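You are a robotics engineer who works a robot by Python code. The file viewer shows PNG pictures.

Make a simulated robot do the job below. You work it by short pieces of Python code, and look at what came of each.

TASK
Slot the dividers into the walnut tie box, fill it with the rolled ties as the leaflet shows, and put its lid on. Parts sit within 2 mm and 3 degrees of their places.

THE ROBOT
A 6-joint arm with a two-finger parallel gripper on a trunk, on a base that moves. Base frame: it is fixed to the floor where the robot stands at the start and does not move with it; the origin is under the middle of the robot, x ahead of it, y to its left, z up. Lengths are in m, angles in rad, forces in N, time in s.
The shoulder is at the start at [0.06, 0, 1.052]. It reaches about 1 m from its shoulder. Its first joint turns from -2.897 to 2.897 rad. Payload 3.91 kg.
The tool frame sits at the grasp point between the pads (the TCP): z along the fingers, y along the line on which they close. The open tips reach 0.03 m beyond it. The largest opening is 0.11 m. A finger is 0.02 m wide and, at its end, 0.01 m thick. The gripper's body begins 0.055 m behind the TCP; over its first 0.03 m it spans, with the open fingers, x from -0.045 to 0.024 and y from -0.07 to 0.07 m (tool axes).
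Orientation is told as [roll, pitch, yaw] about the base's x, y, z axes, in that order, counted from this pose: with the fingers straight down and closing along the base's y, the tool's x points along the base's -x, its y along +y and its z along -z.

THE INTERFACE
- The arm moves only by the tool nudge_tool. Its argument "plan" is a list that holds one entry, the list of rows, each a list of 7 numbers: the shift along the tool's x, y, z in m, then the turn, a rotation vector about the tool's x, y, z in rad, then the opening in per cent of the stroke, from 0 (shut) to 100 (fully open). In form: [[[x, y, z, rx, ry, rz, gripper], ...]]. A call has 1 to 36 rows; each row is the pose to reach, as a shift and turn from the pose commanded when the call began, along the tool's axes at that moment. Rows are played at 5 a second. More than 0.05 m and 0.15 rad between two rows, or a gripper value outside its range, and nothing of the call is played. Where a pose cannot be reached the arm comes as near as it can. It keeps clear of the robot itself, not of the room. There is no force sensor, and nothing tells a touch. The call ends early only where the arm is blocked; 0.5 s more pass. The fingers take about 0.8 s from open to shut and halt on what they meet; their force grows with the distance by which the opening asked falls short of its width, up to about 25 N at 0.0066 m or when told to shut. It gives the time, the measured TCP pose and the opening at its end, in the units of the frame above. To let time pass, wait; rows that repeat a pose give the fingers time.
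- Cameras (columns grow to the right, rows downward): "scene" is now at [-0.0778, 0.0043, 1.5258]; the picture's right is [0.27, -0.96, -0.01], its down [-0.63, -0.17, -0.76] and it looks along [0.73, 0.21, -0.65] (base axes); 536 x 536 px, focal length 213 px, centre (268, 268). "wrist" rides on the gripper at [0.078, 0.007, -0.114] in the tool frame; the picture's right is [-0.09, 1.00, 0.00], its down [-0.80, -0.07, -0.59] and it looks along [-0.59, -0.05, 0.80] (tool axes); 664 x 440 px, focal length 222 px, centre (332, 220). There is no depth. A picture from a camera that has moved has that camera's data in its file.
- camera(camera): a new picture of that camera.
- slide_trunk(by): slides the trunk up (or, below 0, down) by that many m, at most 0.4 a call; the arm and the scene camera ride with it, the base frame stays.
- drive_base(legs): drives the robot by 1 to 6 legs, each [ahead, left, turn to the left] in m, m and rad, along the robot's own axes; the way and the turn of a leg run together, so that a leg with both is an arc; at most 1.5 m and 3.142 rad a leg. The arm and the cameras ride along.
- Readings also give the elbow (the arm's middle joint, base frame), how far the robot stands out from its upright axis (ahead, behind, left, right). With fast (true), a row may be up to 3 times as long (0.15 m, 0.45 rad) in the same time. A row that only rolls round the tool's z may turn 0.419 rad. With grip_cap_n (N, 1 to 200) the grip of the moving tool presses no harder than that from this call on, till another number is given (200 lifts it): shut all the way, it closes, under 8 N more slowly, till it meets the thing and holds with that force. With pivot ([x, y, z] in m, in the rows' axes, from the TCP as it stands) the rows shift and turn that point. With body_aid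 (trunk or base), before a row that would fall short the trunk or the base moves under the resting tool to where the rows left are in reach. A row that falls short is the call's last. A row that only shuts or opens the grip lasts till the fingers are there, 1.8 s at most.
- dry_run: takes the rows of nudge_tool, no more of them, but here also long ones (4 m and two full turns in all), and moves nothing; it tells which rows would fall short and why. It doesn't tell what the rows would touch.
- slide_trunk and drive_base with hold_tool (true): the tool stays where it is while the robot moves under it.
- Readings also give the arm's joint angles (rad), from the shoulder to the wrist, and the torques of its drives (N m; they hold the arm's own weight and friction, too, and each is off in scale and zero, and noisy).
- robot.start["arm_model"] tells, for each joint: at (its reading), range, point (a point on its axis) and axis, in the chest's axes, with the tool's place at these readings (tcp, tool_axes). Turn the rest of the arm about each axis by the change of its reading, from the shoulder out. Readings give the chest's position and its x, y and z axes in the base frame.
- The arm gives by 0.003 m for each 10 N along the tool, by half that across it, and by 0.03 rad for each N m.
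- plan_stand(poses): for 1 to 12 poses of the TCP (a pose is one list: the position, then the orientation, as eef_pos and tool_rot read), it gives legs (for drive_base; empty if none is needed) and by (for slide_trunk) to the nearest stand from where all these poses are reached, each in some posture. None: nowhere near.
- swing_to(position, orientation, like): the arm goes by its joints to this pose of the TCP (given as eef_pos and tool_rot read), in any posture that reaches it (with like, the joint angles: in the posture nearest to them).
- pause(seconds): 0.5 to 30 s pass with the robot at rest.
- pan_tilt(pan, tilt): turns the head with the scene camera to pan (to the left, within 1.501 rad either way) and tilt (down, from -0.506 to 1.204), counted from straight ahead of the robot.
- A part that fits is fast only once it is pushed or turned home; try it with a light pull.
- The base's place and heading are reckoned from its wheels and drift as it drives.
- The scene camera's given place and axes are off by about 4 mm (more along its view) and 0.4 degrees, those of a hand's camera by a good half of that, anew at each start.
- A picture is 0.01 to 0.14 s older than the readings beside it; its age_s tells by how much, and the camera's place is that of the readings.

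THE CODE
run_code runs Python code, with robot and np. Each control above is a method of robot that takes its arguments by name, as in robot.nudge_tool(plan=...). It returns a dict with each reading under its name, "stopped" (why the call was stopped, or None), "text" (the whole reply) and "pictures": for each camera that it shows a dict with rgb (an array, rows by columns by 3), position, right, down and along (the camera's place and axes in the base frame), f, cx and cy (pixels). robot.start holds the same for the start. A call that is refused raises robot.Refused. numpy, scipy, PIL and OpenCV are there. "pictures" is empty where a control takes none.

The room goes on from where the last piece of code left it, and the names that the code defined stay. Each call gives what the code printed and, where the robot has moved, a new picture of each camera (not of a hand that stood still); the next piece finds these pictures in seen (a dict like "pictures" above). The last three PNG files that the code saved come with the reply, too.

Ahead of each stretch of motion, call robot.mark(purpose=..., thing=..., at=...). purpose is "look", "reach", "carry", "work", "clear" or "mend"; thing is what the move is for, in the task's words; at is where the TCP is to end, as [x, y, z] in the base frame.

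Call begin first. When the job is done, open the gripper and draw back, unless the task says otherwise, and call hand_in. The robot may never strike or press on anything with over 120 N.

Request:
begin()

```text
The code runs in /workdir/runs/start0.
clock: 0.0
eef_pos: [0.4597, -0.2045, 1.1466]
tool_rot: [0.003, 0.001, 0.001]
grip_width: 0.1102
joint angles: [0.3, 0.319, 0.0, 1.457, -0.009, 1.356, -0.298]
joint torques: [-0.42, -14.04, 0.39, -8.02, -1.03, 0.03, 0.04]
elbow: [0.1394, -0.0261, 1.4742]
trunk travel left (down, up): [-0.467, 0.073]
robot x, y, heading: [-0.0009, 0.0002, 0.004]
stands out: [0.524, 0.28, 0.28, 0.283]
chest position: [0.0059, -0.013, 1.0557]
chest axes: [[1.0, 0.0005, -0.0065], [-0.0004, 0.9999, 0.0122], [0.0065, -0.0122, 0.9999]]
head pan, tilt: [0.274, 0.71]
at 0 s; pictures: scene, wrist
```

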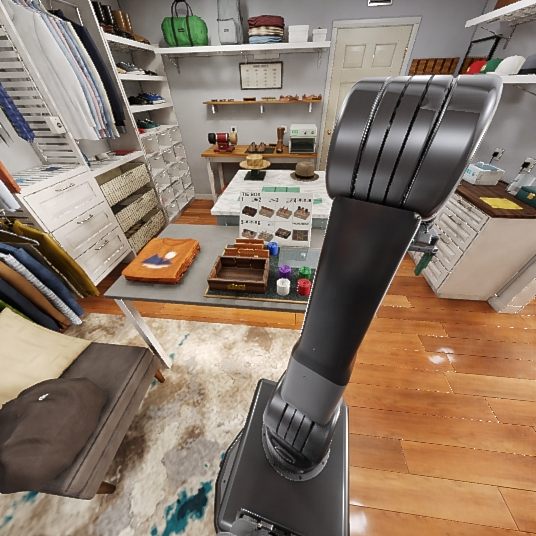

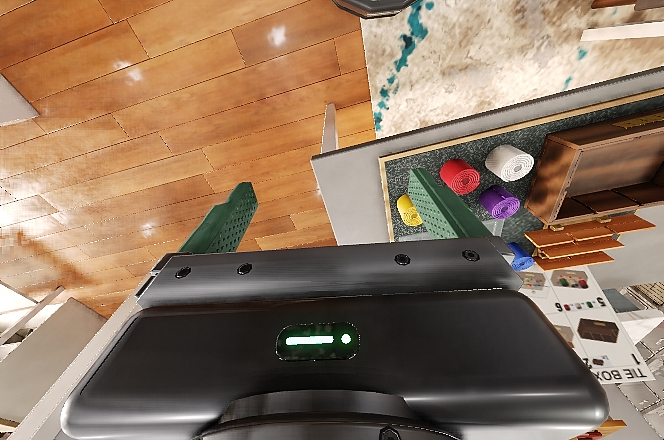

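```python
from PIL import Image
import cv2, json
s=robot.start
for k,v in s.items():
    if k!='pictures': print(k,v)
for k,p in s['pictures'].items():
    print(k,{a:b for a,b in p.items() if a!='rgb'})
def crop(p,box,sc,name):
    im=Image.fromarray(p['rgb']).crop(box); im=im.resize((int(im.width*sc),int(im.height*sc)),Image.BICUBIC); im.save(name)
crop(s['pictures']['scene'],(190,170,340,320),7,'a.png')
crop(s['pictures']['wrist'],(364,80,664,400),3.5,'b.png')
```

```text
stopped None
text clock: 0.0
eef_pos: [0.4597, -0.2045, 1.1466]
tool_rot: [0.003, 0.001, 0.001]
grip_width: 0.1102
joint angles: [0.3, 0.319, 0.0, 1.457, -0.009, 1.356, -0.298]
joint torques: [-0.42, -14.04, 0.39, -8.02, -1.03, 0.03, 0.04]
elbow: [0.1394, -0.0261, 1.4742]
trunk travel left (down, up): [-0.467, 0.073]
robot x, y, heading: [-0.0009, 0.0002, 0.004]
stands out: [0.524, 0.28, 0.28, 0.283]
chest position: [0.0059, -0.013, 1.0557]
chest axes: [[1.0, 0.0005, -0.0065], [-0.0004, 0.9999, 0.0122], [0.0065, -0.0122, 0.9999]]
head pan, tilt: [0.274, 0.71]
clock 0.0
eef_pos [0.4597, -0.2045, 1.1466]
tool_rot [0.003, 0.001, 0.001]
grip_width 0.1102
joint angles [0.3, 0.319, 0.0, 1.457, -0.009, 1.356, -0.298]
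joint torques [-0.42, -14.04, 0.39, -8.02, -1.03, 0.03, 0.04]
elbow [0.1394, -0.0261, 1.4742]
trunk travel left (down, up) [-0.467, 0.073]
robot x, y, heading [-0.0009, 0.0002, 0.004]
stands out [0.524, 0.28, 0.28, 0.283]
chest position [0.0059, -0.013, 1.0557]
chest axes [[1.0, 0.0005, -0.0065], [-0.0004, 0.9999, 0.0122], [0.0065, -0.0122, 0.9999]]
head pan, tilt [0.274, 0.71]
arm_model {'at': [0.29932, 0.3187, 0.0, 1.45752, -0.00838, 1.35612, -0.29775], 'range': [[-2.86234, 2.86234], [-1.46608, 2.05949], [0.0, 0.0], [0.03491, 2.6529], [-2.86234, 2.86234], [-2.00713, 2.00713], [-3.00197, 3.00197]], 'point': [[0.0544, 0.0106, -0.1829], [0.0532, 0.0128, -0.0029], [0.091, 0.0024, 0.1199], [0.1338, -0.0077, 0.4219], [0.2323, -0.0388, 0.3504], [0.4425, -0.1724, 0.304], [0.4434, -0.1739, 0.234]], 'axis': [[0.0065, -0.0122, -0.9999], [0.295, 0.9555, -0.0098], [0.0, 0.0, 0.0], [0.295, 0.9555, -0.0098], [0.9367, -0.2912, -0.1944], [0.2934, 0.9558, -0.018], [0.0128, -0.0228, -0.9997]], 'slides': [False, False, False, False, False, False, False], 'tcp': [0.4451, -0.177, 0.0991], 'tool_axes': [[-0.9999, -0.0003, -0.0128], [0.0, 0.9997, -0.0228], [0.0128, -0.0228, -0.9997]]}
scene {'position': array([-0.0778,  0.0043,  1.5258]), 'right': array([ 0.2705, -0.9626, -0.0135]), 'down': array([-0.6323, -0.167 , -0.7565]), 'along': array([ 0.726 ,  0.2132, -0.6538]), 'f': 213.0, 'cx': 268.0, 'cy': 268.0, 'age_s': 0.109}
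wrist {'position': array([ 0.383 , -0.1986,  1.2618]), 'right': array([0.0874, 0.9962, 0.0023]), 'down': array([ 0.8007, -0.0716,  0.5947]), 'along': array([ 0.5926, -0.0501, -0.8039]), 'f': 221.6, 'cx': 332.0, 'cy': 220.0, 'age_s': 0.102}
at 0 s; pictures: a.png, b.png
```

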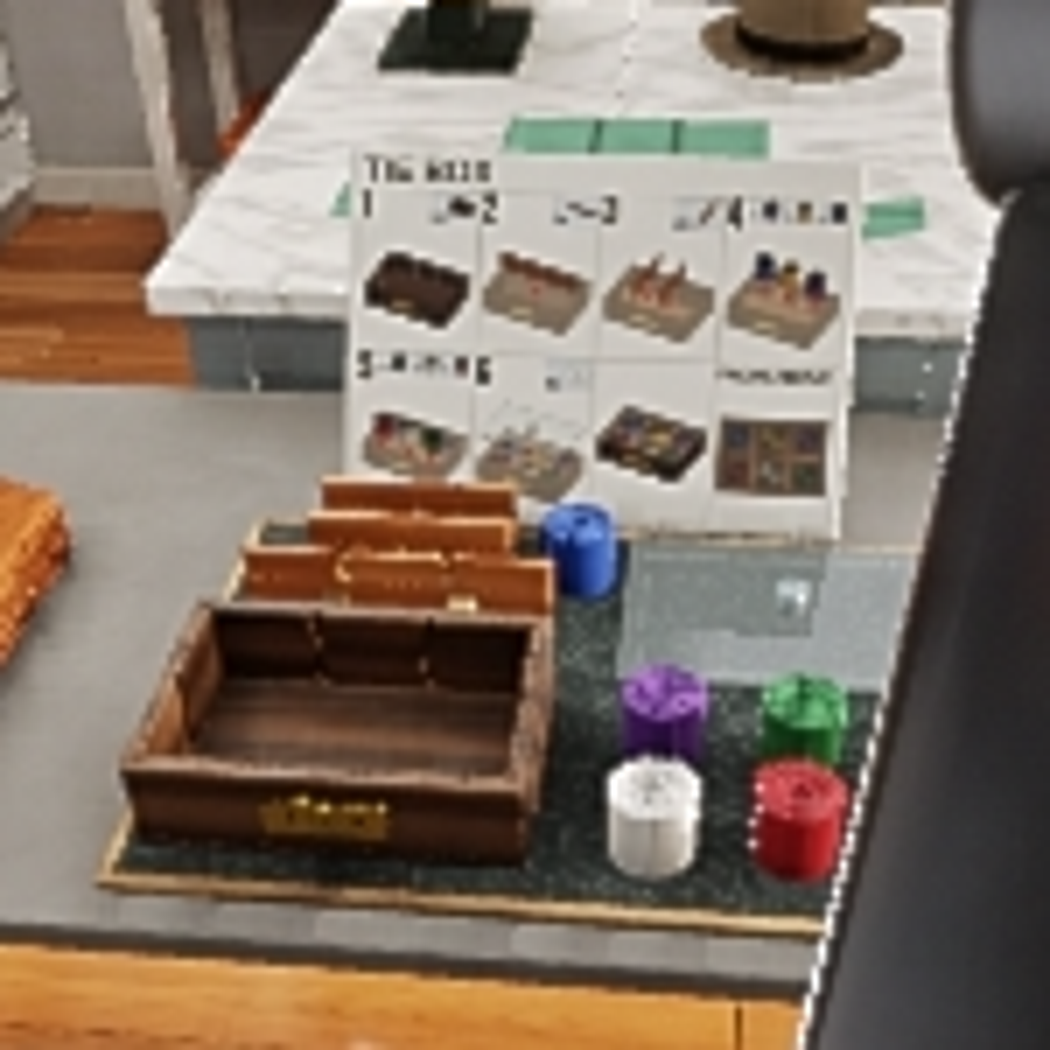

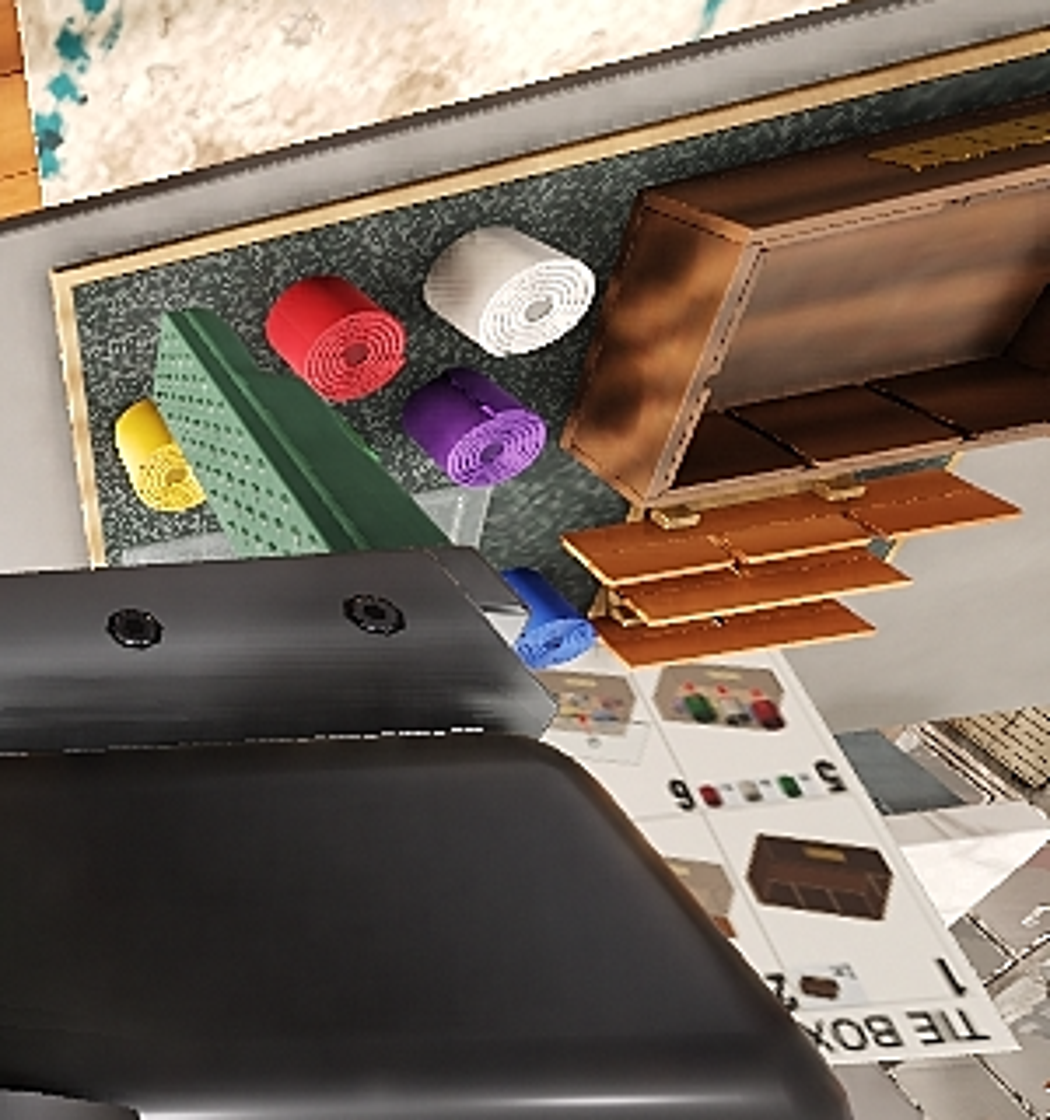

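```python
from scipy.spatial.transform import Rotation as Rot
def ray(p,u,v):
    d=p['along']+p['right']*(u-p['cx'])/p['f']+p['down']*(v-p['cy'])/p['f']
    return np.array(p['position']),d/np.linalg.norm(d)
def onz(p,u,v,z):
    o,d=ray(p,u,v); return o+d*(z-o[2])/d[2]
def proj(p,X):
    X=np.asarray(X,float)-p['position']; z=X@p['along']
    return np.stack([p['cx']+p['f']*(X@p['right'])/z,p['cy']+p['f']*(X@p['down'])/z],-1)
def tri(obs):
    A=np.zeros((3,3));b=np.zeros(3);R=[]
    for p,u,v in obs:
        o,d=ray(p,u,v);M=np.eye(3)-np.outer(d,d);A+=M;b+=M@o;R.append((M,o))
    X=np.linalg.solve(A,b);return X,[np.linalg.norm(M@(X-o)) for M,o in R]
S0=s['pictures']['scene'];W0=s['pictures']['wrist']
a=lambda x,y:(S0,190+x/7,170+y/7)
b=lambda x,y:(W0,364+x/3.5,80+y/3.5)
np.set_printoptions(precision=4,suppress=True)
for n,pa,pb in [('white',(654,786),(538,307)),('red',(803,788),(357,353)),('purple',(665,691),(496,449)),('blue',(579,522),(555,640)),('boxFR',(535,783),(750,231)),('boxBR',(552,620),(643,509)),('boxFR bot',(525,862),(642,193)),('long top R',(553,563),(611,585)),('long top L',(245,549),(1020,511)),('s1 R',(514,520),(645,624)),('s1 L',(310,514),(912,578)),('s2R',(516,486),(634,667)),('s2L',(322,481),(875,631)),('leafTL',(352,147),(1018,1049))]:
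    print(n,*tri([a(*pa),b(*pb)]))
print(onz(S0,105,295,0.75),onz(S0,300,311,0.75))
```

```text
white [0.5765 0.1284 0.8735] [np.float64(0.0032657427999927147), np.float64(0.0032657427999929147)]
red [0.5942 0.0386 0.8769] [np.float64(0.0027109614100253236), np.float64(0.002710961410025345)]
purple [0.668  0.141  0.8725] [np.float64(0.0035293315729683517), np.float64(0.0035293315729683916)]
blue [0.8429 0.2458 0.8738] [np.float64(0.0030967791327402103), np.float64(0.0030967791327401284)]
boxFR [0.535  0.1927 0.8976] [np.float64(0.002032196878081821), np.float64(0.002032196878082052)]
boxBR [0.7061 0.2297 0.8889] [np.float64(0.005704574795774998), np.float64(0.005704574795774861)]
boxFR bot [0.5391 0.2024 0.822 ] [np.float64(0.0029221022106393235), np.float64(0.0029221022106392797)]
long top R [0.7781 0.2487 0.8823] [np.float64(0.004860539819510599), np.float64(0.004860539819510817)]
long top L [0.7385 0.4768 0.8802] [np.float64(0.00407909017035286), np.float64(0.004079090170352781)]
s1 R [0.8211 0.2912 0.8825] [np.float64(0.0032461756489239827), np.float64(0.003246175648924308)]
s1 L [0.7907 0.4457 0.8824] [np.float64(0.003893549959474734), np.float64(0.003893549959474815)]
s2R [0.8641 0.3023 0.8845] [np.float64(0.0035852613998272045), np.float64(0.003585261399826912)]
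s2L [0.8428 0.4572 0.8796] [np.float64(0.005558423407911108), np.float64(0.005558423407911201)]
leafTL [1.0404 0.4879 1.0694] [np.float64(0.0038319377547853094), np.float64(0.0038319377547855263)]
[0.3827 0.9787 0.75  ] [0.5353 0.0378 0.75  ]
at 0 s; pictures: none, as the robot has not moved
```

```python
for n,uv in [('tblFL',(105,295)),('tblF',(303,309)),('tblBL',(170,224))]:
    print(n,onz(S0,*uv,0.815))
for n,uv in [('tblFR',(311,157)),('tblF',(664,67)),('tblR',(338,243)),('matFR',(379,157)),('matF',(664,88)),('yellow',(412,216))]:
    print(n,onz(W0,*uv,0.815 if n!='yellow' else 0.874))
print('knob',onz(*a(793,594),0.85))
print('green',onz(*a(805,702),0.874))
for z in (0.3,0.6,0.75,0.85):
    print(z,onz(S0,262,380,z),onz(S0,348,405,z))
print('leg',onz(S0,168,367,0), onz(W0,330,105,0))
th=0.18
P=[[0.853,0.38,0.88,0,0,th+np.pi/2],[0.853,0.38,1.0,0,0,th+np.pi/2],[0.6,0.33,0.88,0,0,th],[0.6,0.33,0.88,0,0,th+np.pi/2],[0.58,0.04,0.87,0,0,th],[0.84,0.245,0.87,0,0,th],[0.7,-0.03,0.87,0,0,th]]
print(robot.plan_stand(poses=P)['text'])
crop(S0,(60,200,400,536),3,'a.png')
```

```text
tblFL [0.3441 0.8971 0.815 ]
tblF [0.4974 0.0246 0.815 ]
tblBL [0.9814 1.0034 0.815 ]
tblFR [ 0.5468 -0.2556  0.815 ]
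tblF [0.446  0.3518 0.815 ]
tblR [ 0.7912 -0.217   0.815 ]
matFR [ 0.5592 -0.1152  0.815 ]
matF [0.4784 0.376  0.815 ]
yellow [ 0.6735 -0.0505  0.874 ]
knob [0.8203 0.0753 0.85  ]
green [0.674  0.0477 0.874 ]
0.3 [0.3722 0.1821 0.3   ] [ 0.3726 -0.2694  0.3   ]
0.6 [0.2621 0.1386 0.6   ] [ 0.2624 -0.2024  0.6   ]
0.75 [0.207  0.1168 0.75  ] [ 0.2073 -0.1689  0.75  ]
0.85 [0.1703 0.1023 0.85  ] [ 0.1705 -0.1466  0.85  ]
leg [0.3882 0.9015 0.    ] [ 0.5829 -0.2235  0.    ]
legs: [[0.225, 0.15, 0.0]]
by: 0.0
at 0 s; pictures: scene, wrist, a.png
```

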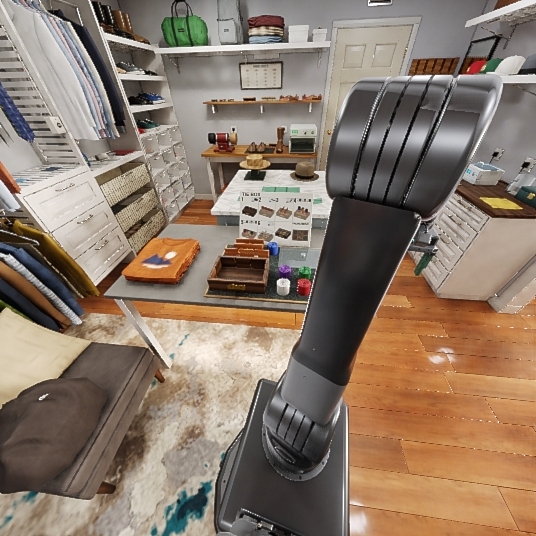

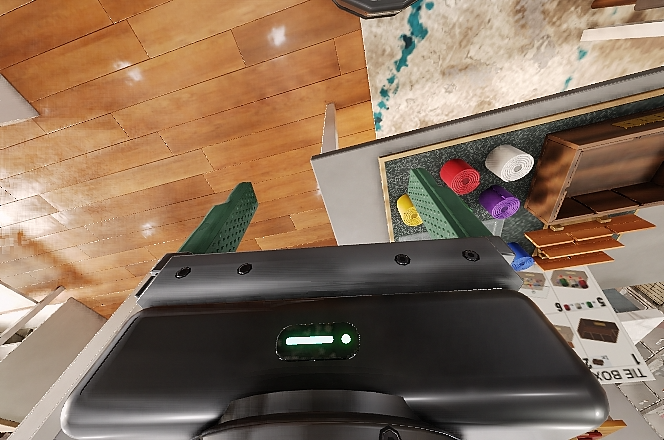

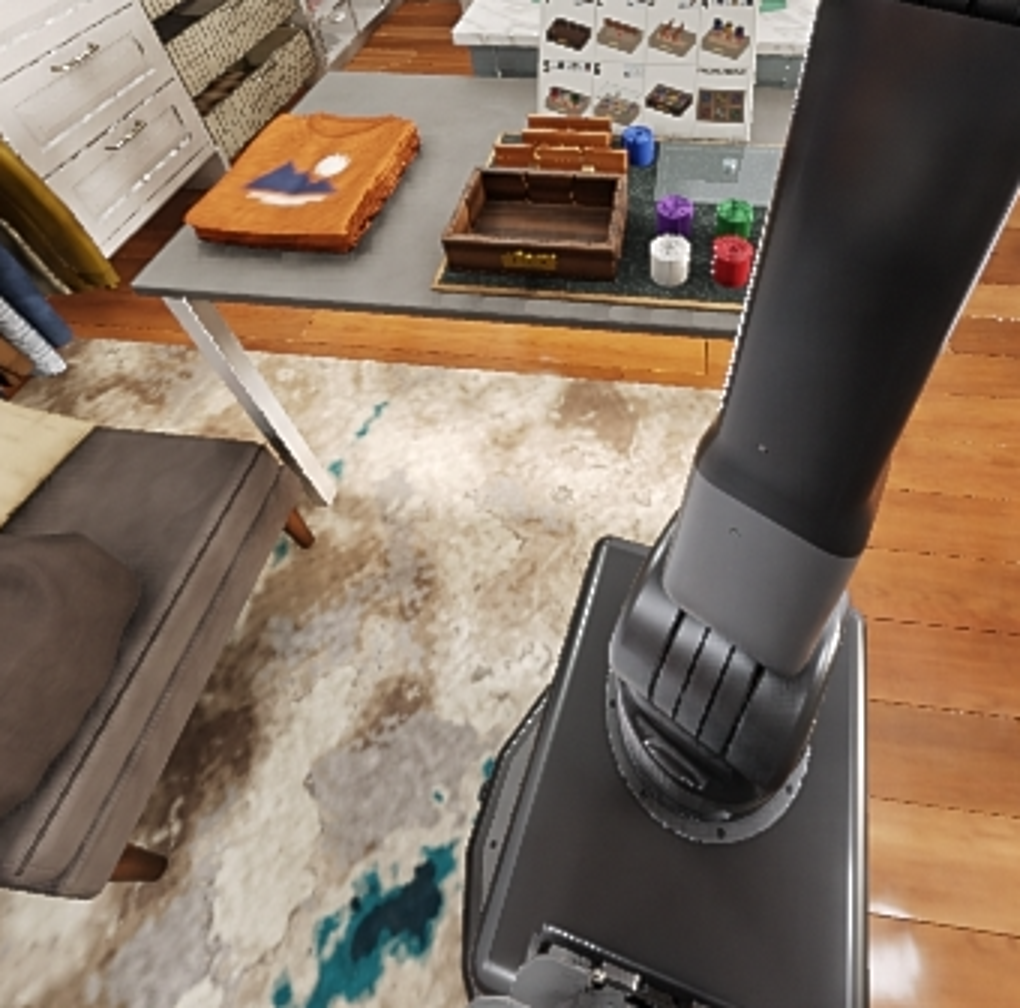

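```python
robot.mark(purpose="reach",thing="dividers",at=[0.64,0.0,1.147])
r=robot.drive_base(legs=[[0.165,0.105,0.172]])
print(r['text'])
```

```text
clock: 1.9
eef_pos: [0.6425, -0.0021, 1.1506]
tool_rot: [0.0, 0.0, 0.173]
grip_width: 0.1102
joint angles: [0.328, 0.351, 0.0, 1.422, 0.002, 1.37, -0.328]
joint torques: [-0.18, -13.91, 0.76, -7.8, -1.01, -0.08, 0.15]
elbow: [0.3139, 0.1147, 1.471]
trunk travel left (down, up): [-0.467, 0.073]
robot x, y, heading: [0.157, 0.1176, 0.174]
stands out: [0.526, 0.28, 0.28, 0.28]
chest position: [0.1558, 0.1203, 1.0582]
chest axes: [[0.9852, 0.1713, -0.0007], [-0.1713, 0.9852, 0.0004], [0.0008, -0.0003, 1.0]]
head pan, tilt: [0.274, 0.71]
at 2 s; pictures: scene, wrist
```

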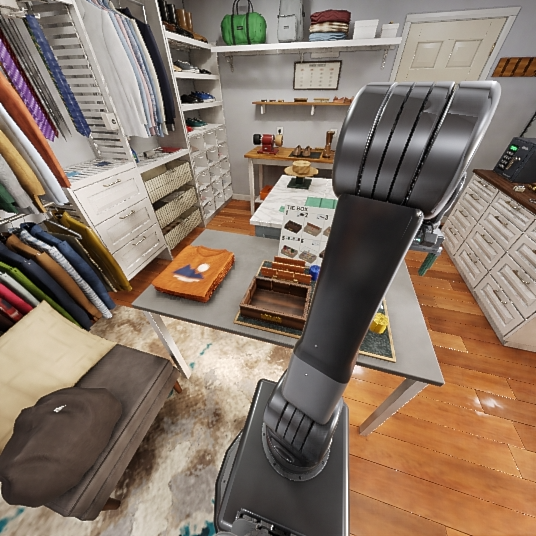

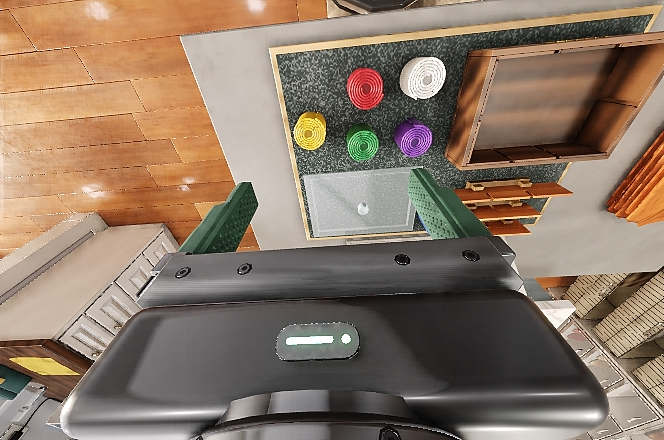

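```python
import pickle,time
TH=0.174
RT=Rot.from_euler('z',TH).as_matrix()
def B(u,v,z): return RT@np.array([u,v,z])
def T(X): return np.asarray(X)@RT
R0=np.diag([-1.,1,-1])
def Rtool(rpy): return Rot.from_euler('xyz',rpy).as_matrix()@R0
def rpy_of(R): return Rot.from_matrix(R@R0).as_euler('xyz')
last=r
PICS={}
def grab(name,n=4,cam='wrist'):
    rs=[robot.camera(camera=cam) for _ in range(n)]
    ps=[x['pictures'][cam] for x in rs]
    p=dict(ps[0]); p['rgb']=np.clip(np.mean([q['rgb'].astype(float) for q in ps],0)+.5,0,255).astype(np.uint8)
    p['one']=ps[0]['rgb']
    for k in ('eef_pos','tool_rot','grip_width'): p[k]=rs[-1].get(k)
    PICS[name]=p; pickle.dump(PICS,open('pics.pkl','wb'))
    return p,rs
W1,rs=grab('W1')
print(rs[0]['text']); print([ (x['pictures']['wrist']['position'],x.get('eef_pos'),x.get('tool_rot')) for x in rs])
print(np.std(rs[0]['pictures']['wrist']['rgb'].astype(float)-rs[1]['pictures']['wrist']['rgb']))
S1,_=grab('S1',cam='scene')
crop(W1,(424,10,664,250),5,'a.png')
crop(W1,(264,30,474,250),5,'b.png')
crop(S1,(220,190,340,340),8,'c.png')
```

```text
taken
[(array([ 0.5658, -0.0091,  1.2664]), None, None), (array([ 0.5658, -0.0091,  1.2664]), None, None), (array([ 0.5658, -0.0091,  1.2664]), None, None), (array([ 0.5658, -0.0091,  1.2664]), None, None)]
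4.970593824018088
at 2 s; pictures: a.png, b.png, c.png
```

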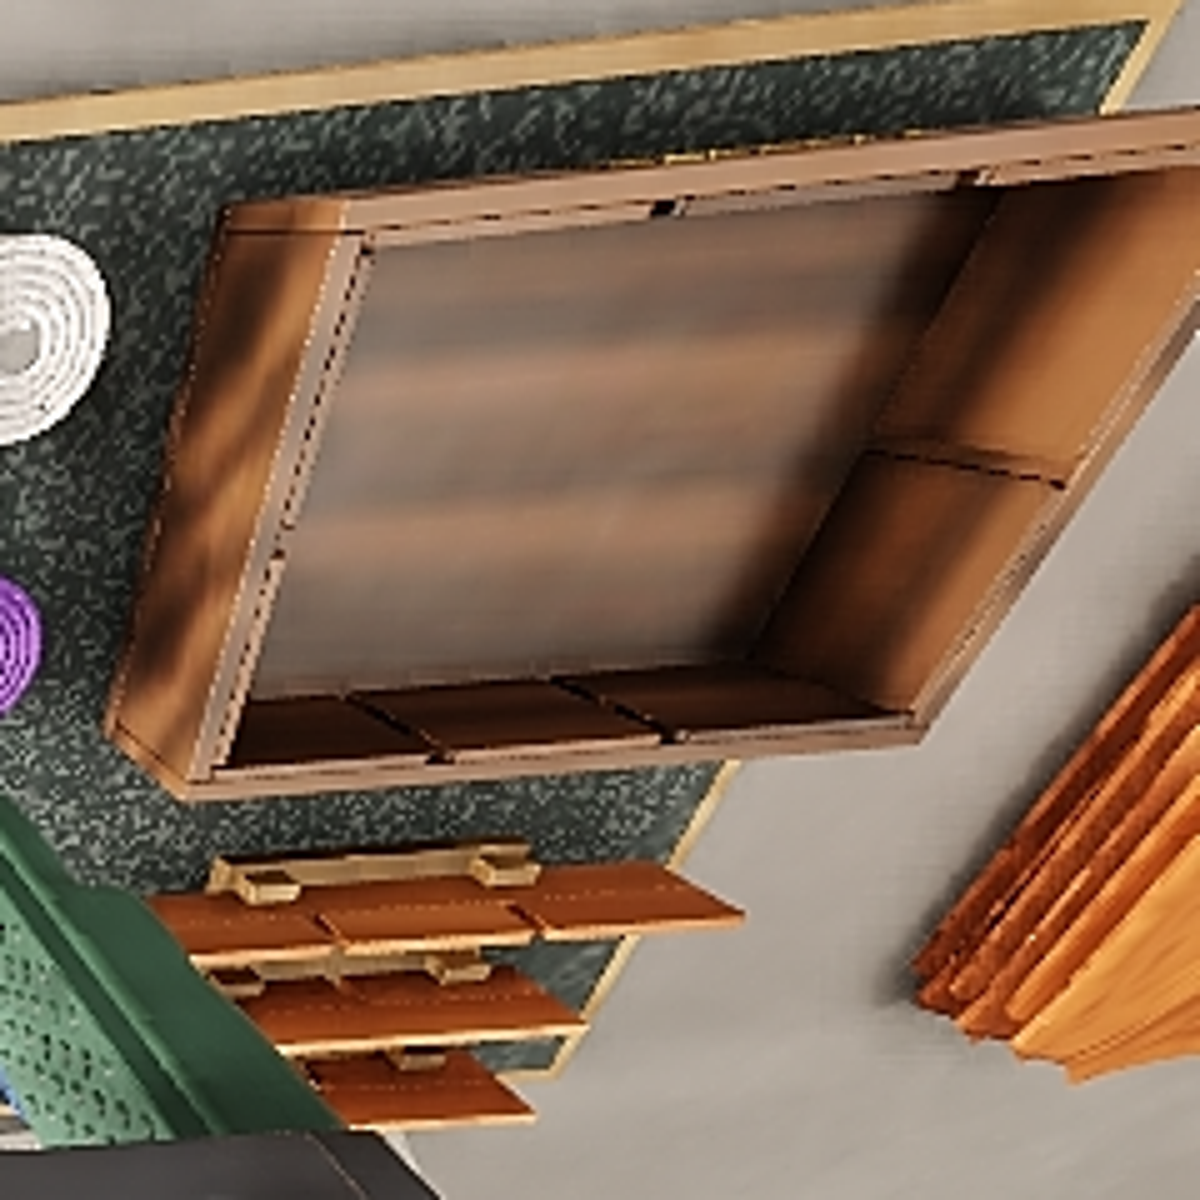

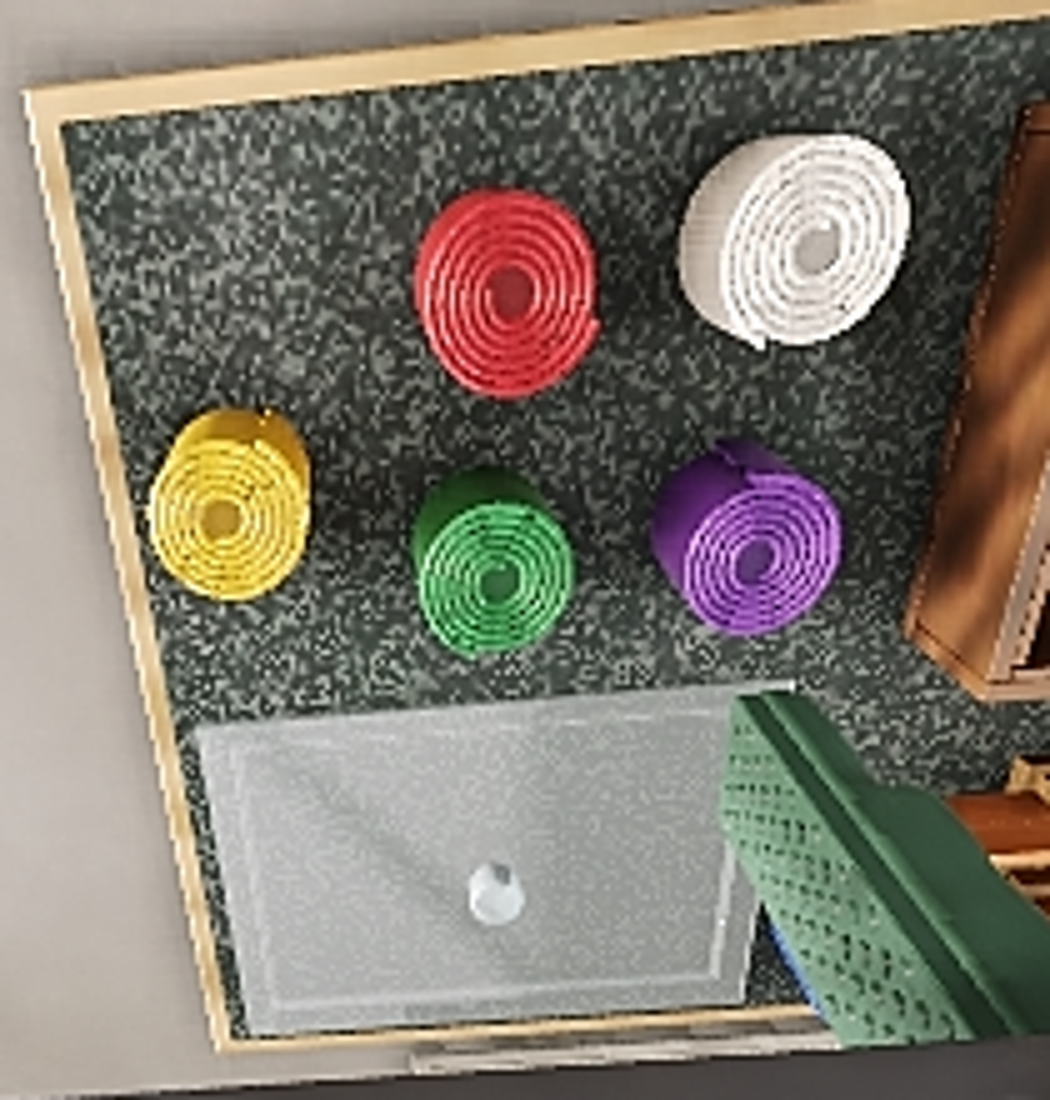

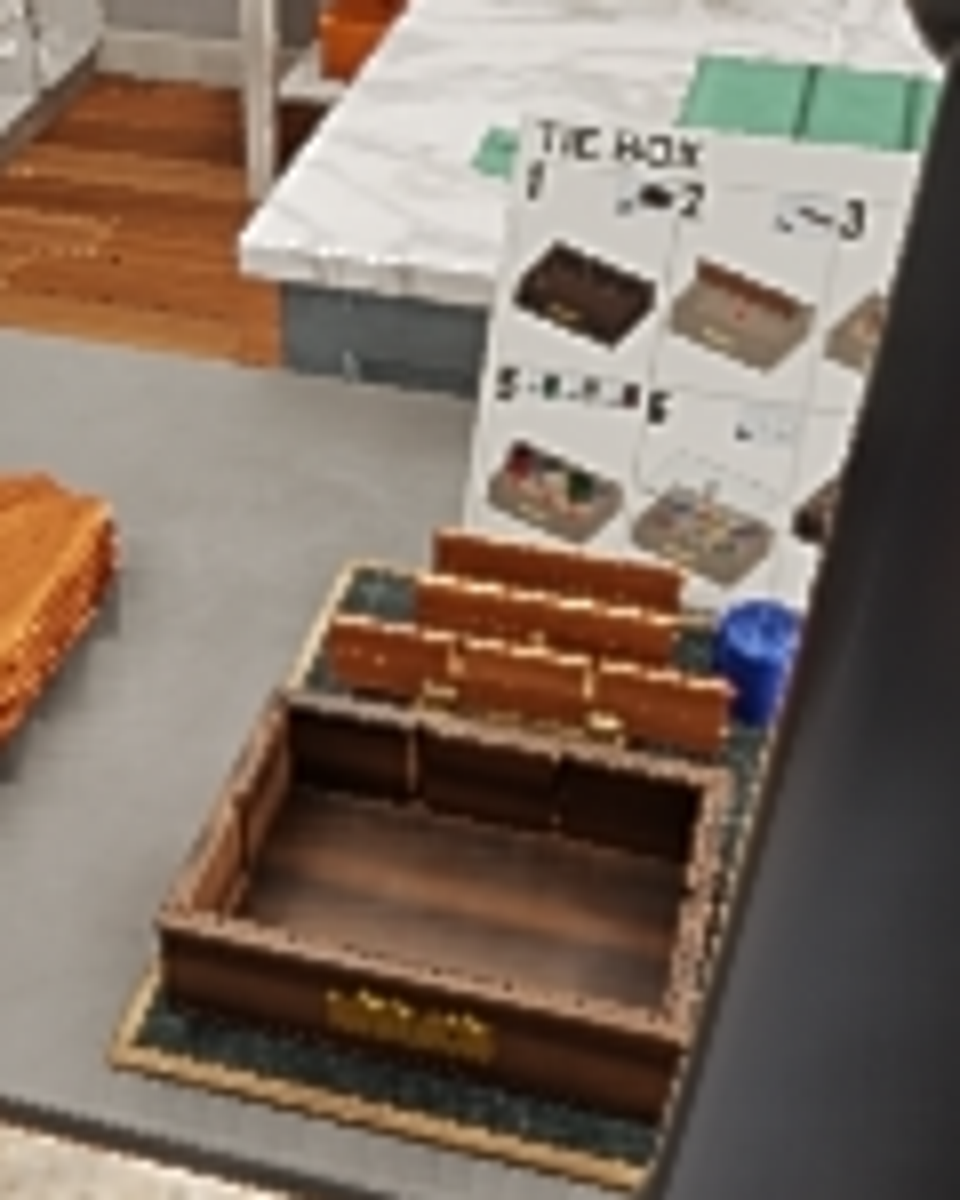

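```python
from scipy.spatial.transform import Slerp
from scipy.interpolate import CubicSpline
# everything below in table axes (u,v,z); yaw counted from TH
def Rw(yaw=0,pitch=0,roll=0): return Rtool([roll,pitch,yaw+TH])
CMD={'p':np.array(last['eef_pos'],float),'R':Rtool(last['tool_rot']),'g':100.}
def G(w): return float(np.clip(w/0.11*100,0,100))
def mkrows(poses):
    rows=[]
    for p,R,g in poses:
        rows.append([*(CMD['R'].T@(p-CMD['p'])),*Rot.from_matrix(CMD['R'].T@R).as_rotvec(),float(g)])
    return [[float(x) for x in r_] for r_ in rows]
def seg(p0,R0_,g0,p1,R1,g1,step=0.04,astep=0.14,n=None):
    ang=np.linalg.norm(Rot.from_matrix(R0_.T@R1).as_rotvec())
    if n is None: n=max(1,int(np.ceil(max(np.linalg.norm(p1-p0)/step,ang/astep)-1e-9)))
    sl=Slerp([0,1],Rot.from_matrix([R0_,R1]))
    return [(p0+(p1-p0)*t,sl(t).as_matrix(),g0+(g1-g0)*t) for t in np.arange(1,n+1)/n]
def path(wps):
    """wps: dicts p (table), R, g, step"""
    p,R,g=CMD['p'],CMD['R'],CMD['g'];out=[]
    for w in wps:
        p1=B(*w['p']) if 'p' in w else p;R1=w.get('R',R);g1=w.get('g',g)
        out+=seg(p,R,g,p1,R1,g1,w.get('step',0.04),w.get('astep',0.14),w.get('n'))
        p,R,g=p1,R1,g1
    return out
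def state(r):
    R=Rtool(r['tool_rot']);e=Rot.from_matrix(R@CMD['R'].T).as_rotvec()
    print('t',r['clock'],'tcp',T(r['eef_pos']),'cmd',T(CMD['p']),'err mm',np.round(1000*T(r['eef_pos']-CMD['p']),1),'rot err',T(e).round(4),'rpy',np.array(r['tool_rot'])-[0,0,TH],'grip',r['grip_width'],'stopped',r['stopped'])
    print(' q',r['joint angles'],'tau',r['joint torques'],'trunk',r['trunk travel left (down, up)'],'chest',r['chest position'],r['chest axes'][2],'base',r['robot x, y, heading'])
LOG=[]
def play(poses,**kw):
    global last
    rows=mkrows(poses); assert len(rows)<=36,len(rows)
    r=robot.nudge_tool(plan=[rows],**kw)
    CMD['p'],CMD['R'],CMD['g']=poses[-1]
    last=r;LOG.append((dict(CMD),{k:v for k,v in r.items() if k!='pictures'}));state(r)
    if r['stopped']: print(r['text'])
    return r
def go(*wps,**kw): return play(path(wps),**kw)
def dry(*wps): print(robot.dry_run(plan=[mkrows(path(wps))])['text'])
def snap(name,n=4):
    p,_=grab(name,n); p['eef_pos']=np.array(last['eef_pos']);p['tool_rot']=np.array(last['tool_rot']);p['grip_width']=last['grip_width'];p['cmd']=dict(CMD)
    pickle.dump(PICS,open('pics.pkl','wb'));return p
W1['eef_pos']=np.array(last['eef_pos']);W1['tool_rot']=np.array(last['tool_rot'])
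print(T(onz(*a(835,535),0.815)),T(onz(*a(345,525),0.815)))
wp=dict(p=(0.84,0.13,1.11),R=Rw(0,-0.78))
dry(wp)
```

```text
[ 0.9506 -0.1085  0.815 ] [0.9323 0.2973 0.815 ]
every row is in reach
at 2 s; pictures: scene, wrist
```

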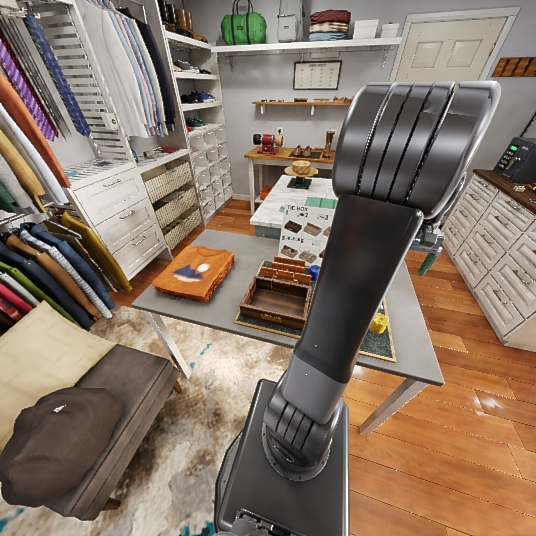

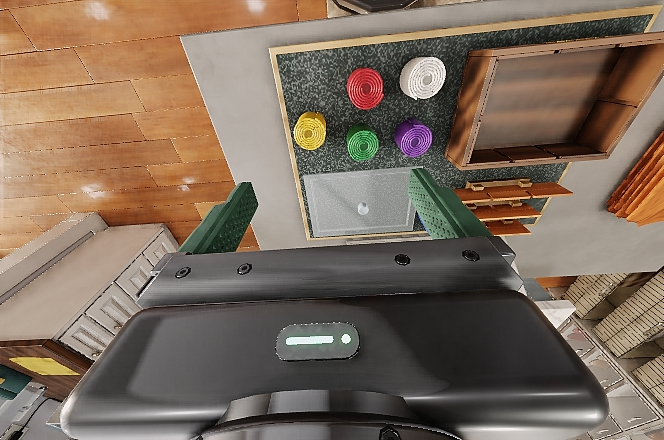

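```python
robot.mark(purpose="look",thing="leaflet",at=B(0.82,0.13,1.10).tolist())
go(dict(p=(0.82,0.13,1.10),R=Rw(0,-0.76)))
W2=snap('W2',6)
im=Image.fromarray(W2['rgb']).crop((170,0,490,250)).rotate(180).resize((1280,1000),Image.BICUBIC);im.save('a.png')
```

```text
t 4.7 tcp [0.821  0.1293 1.1045] cmd [0.82 0.13 1.1 ] err mm [ 1.  -0.7  4.5] rot err [-0.0022  0.001   0.0009] rpy [-0.003 -0.759  0.003] grip 0.1102 stopped None
 q [-0.213, 0.468, 0.0, 1.682, -0.552, 0.279, 0.684] tau [0.05, -16.86, 0.7, -7.41, -1.01, -0.71, 0.07] trunk [-0.467, 0.073] chest [0.1566, 0.1204, 1.0566] [0.0009, 0.0004, 1.0] base [0.1571, 0.1177, 0.174]
at 5 s; pictures: scene, wrist, a.png
```

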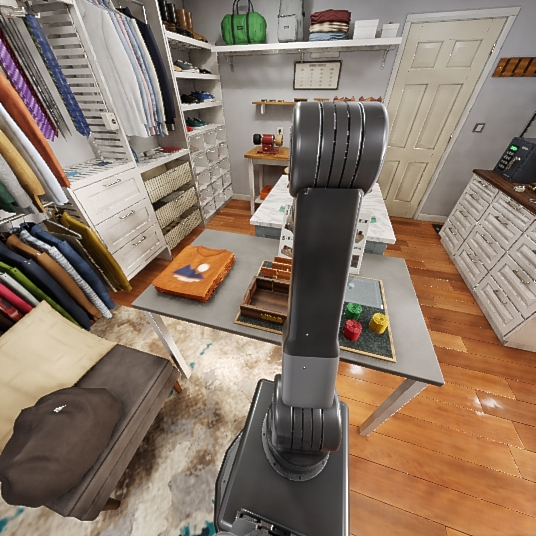

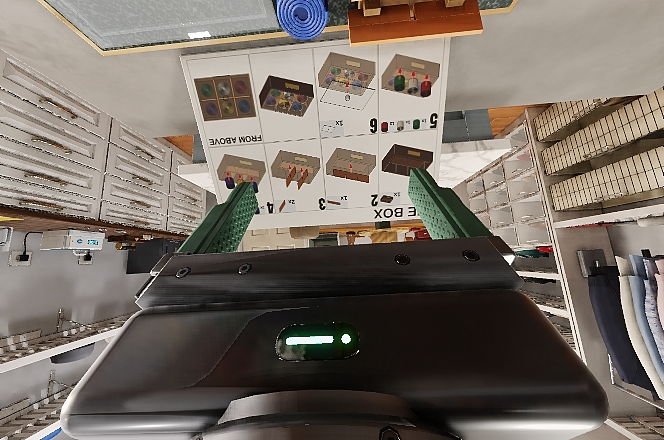

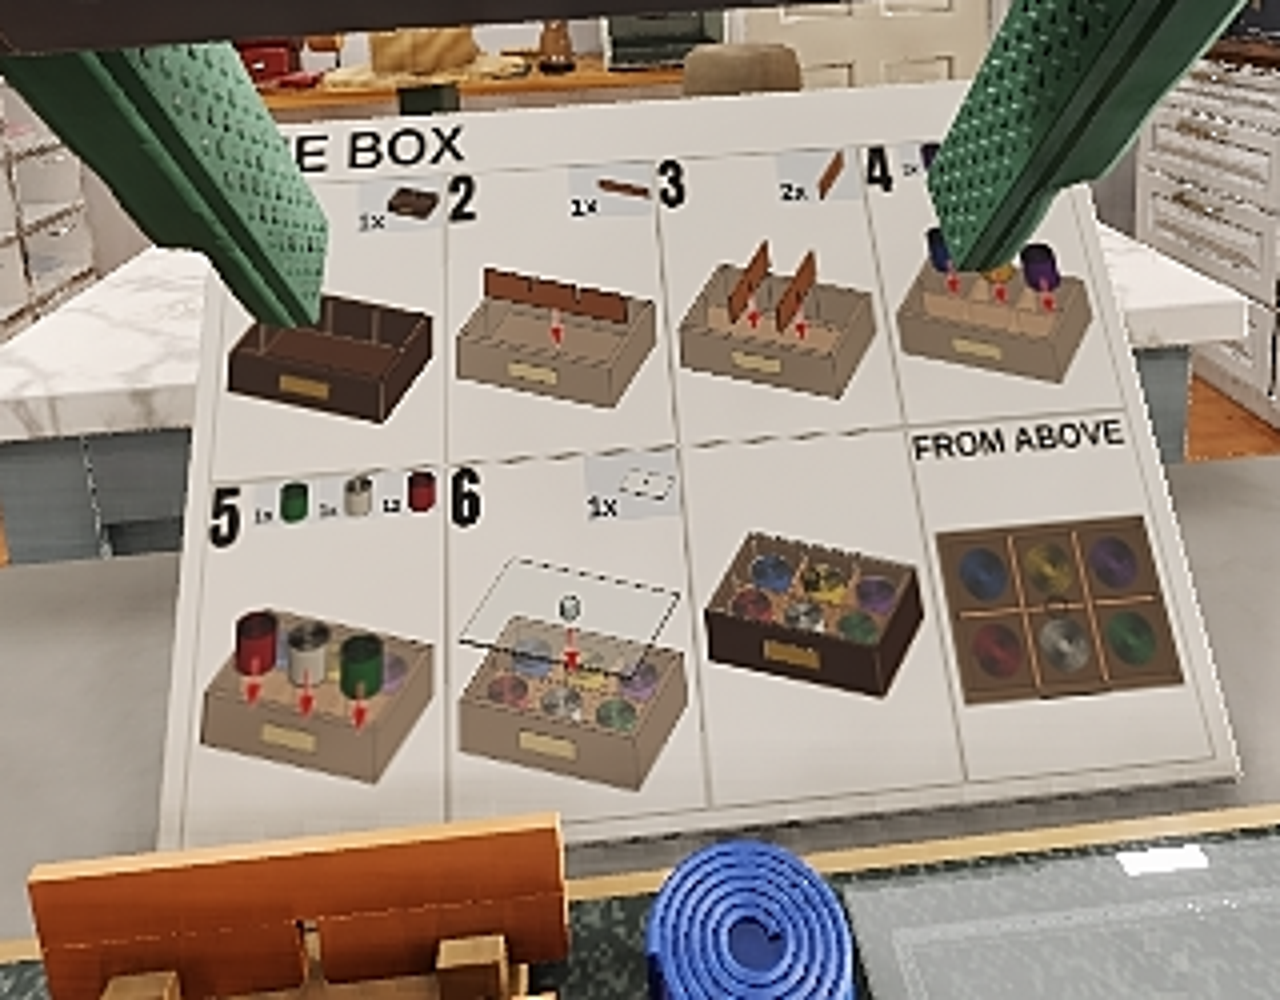

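```python
robot.mark(purpose="reach",thing="long divider",at=B(0.81,0.226,0.89).tolist())
go(dict(p=(0.785,0.255,1.05),R=Rw(-np.pi/2),g=G(0.028)))
W3=snap('W3',6)
crop(W3,(230,0,664,270),3,'a.png')
```

```text
t 7.9 tcp [0.7855 0.2559 1.0516] cmd [0.785 0.255 1.05 ] err mm [0.5 0.9 1.6] rot err [ 0.001   0.002  -0.0002] rpy [-0.002  0.001 -1.571] grip 0.0281 stopped None
 q [-0.405, 0.71, 0.0, 1.171, 0.002, 1.26, 1.972] tau [-0.14, -21.56, 0.47, -7.29, -0.82, -0.07, 0.04] trunk [-0.467, 0.073] chest [0.1569, 0.1209, 1.0566] [0.0012, 0.0009, 1.0] base [0.1572, 0.1177, 0.174]
at 8 s; pictures: scene, wrist, a.png
```

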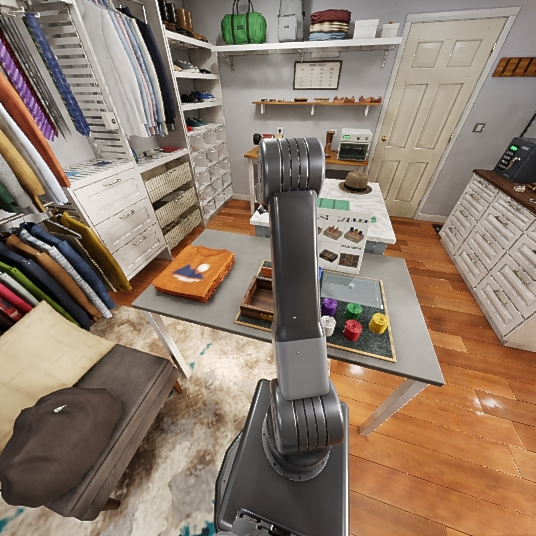

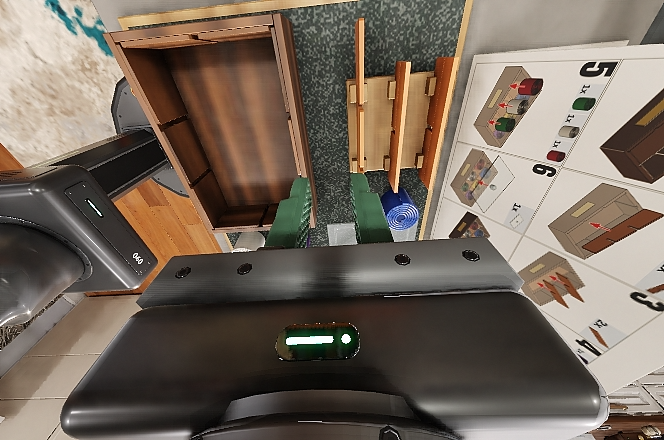

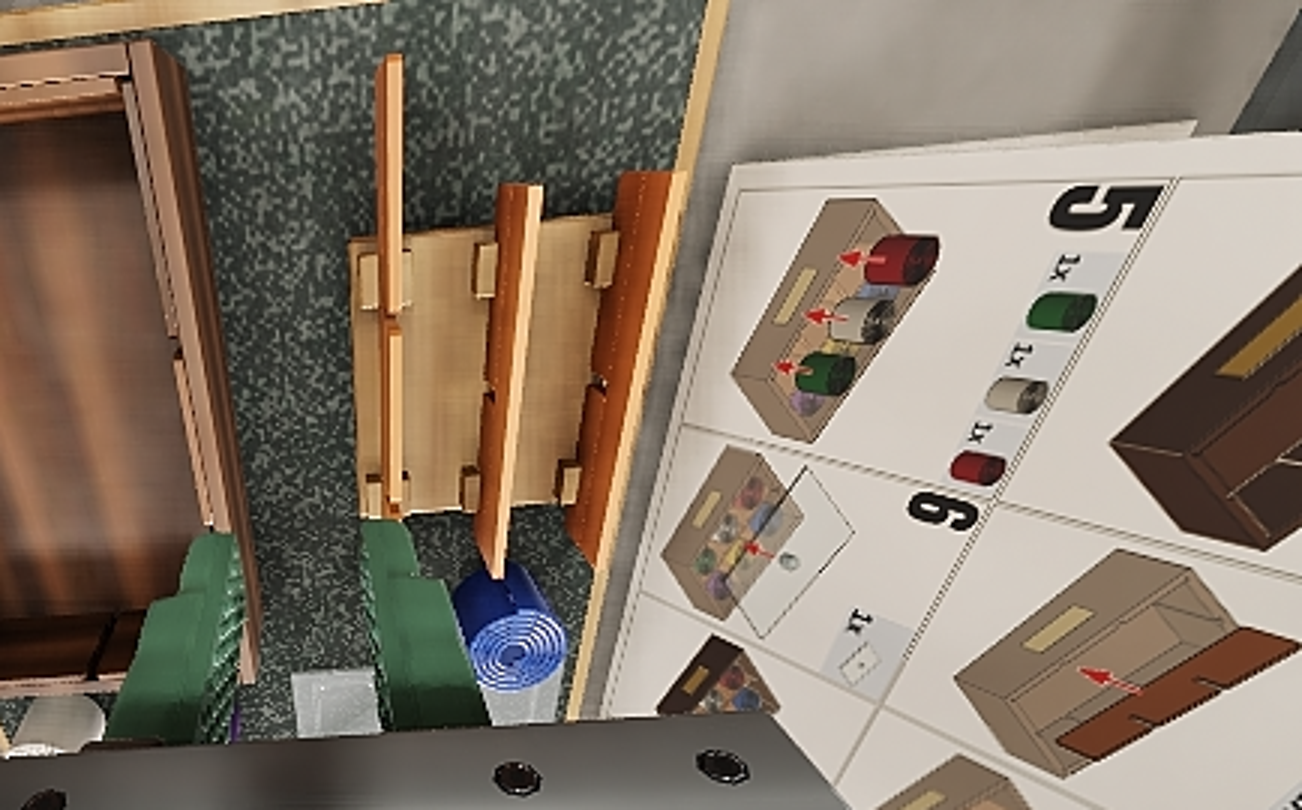

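```python
def camR(p): return np.stack([p['right'],p['down'],p['along']],1)
for p in (W1,W2,W3):
    R=Rtool(p['tool_rot']); print(R.T@(p['position']-p['eef_pos']),Rot.from_matrix(R.T@camR(p)).as_rotvec(),p['f'])
def grid(p,box,sc,name,pts=None,lines=None,gain=1.0,ticks=10):
    im=np.clip(((p['rgb']/255.)**(1/gain))*255,0,255).astype(np.uint8)
    x0,y0,x1,y1=box
    im=cv2.resize(im[y0:y1,x0:x1],None,fx=sc,fy=sc,interpolation=cv2.INTER_CUBIC).copy()
    for x in range((x0//ticks+1)*ticks,x1,ticks):
        cv2.line(im,(int((x-x0)*sc),0),(int((x-x0)*sc),8),(255,255,0),1); cv2.putText(im,str(x),(int((x-x0)*sc)-12,20),0,0.4,(255,255,0),1)
    for y in range((y0//ticks+1)*ticks,y1,ticks):
        cv2.line(im,(0,int((y-y0)*sc)),(8,int((y-y0)*sc)),(255,255,0),1); cv2.putText(im,str(y),(10,int((y-y0)*sc)+4),0,0.4,(255,255,0),1)
    f=lambda q:(int(round(((q[0]-x0)*sc-.5)*16)),int(round(((q[1]-y0)*sc-.5)*16)))
    if lines is not None:
        for q0,q1 in lines:
            if max(np.abs(q0).max(),np.abs(q1).max())<5000: cv2.line(im,f(q0),f(q1),(0,255,255),1,cv2.LINE_AA,4)
    if pts is not None:
        for q in pts:
            if np.abs(q).max()<5000: cv2.circle(im,f(q),40,(0,255,0),1,cv2.LINE_AA,4)
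    Image.fromarray(im).save(name)
grid(W3,(100,0,330,130),6,'a.png',gain=1.3)
grid(W3,(140,100,330,250),7,'b.png',gain=1.5)
grid(W3,(330,5,470,205),6,'c.png')
```

```text
[ 0.0768  0.0063 -0.1158] [-0.4834 -0.5267  1.5984] 221.6
[ 0.0784  0.0069 -0.1154] [-0.4866 -0.5275  1.5974] 221.6
[ 0.0781  0.0061 -0.1144] [-0.4807 -0.5251  1.5965] 221.6
at 8 s; pictures: a.png, b.png, c.png
```

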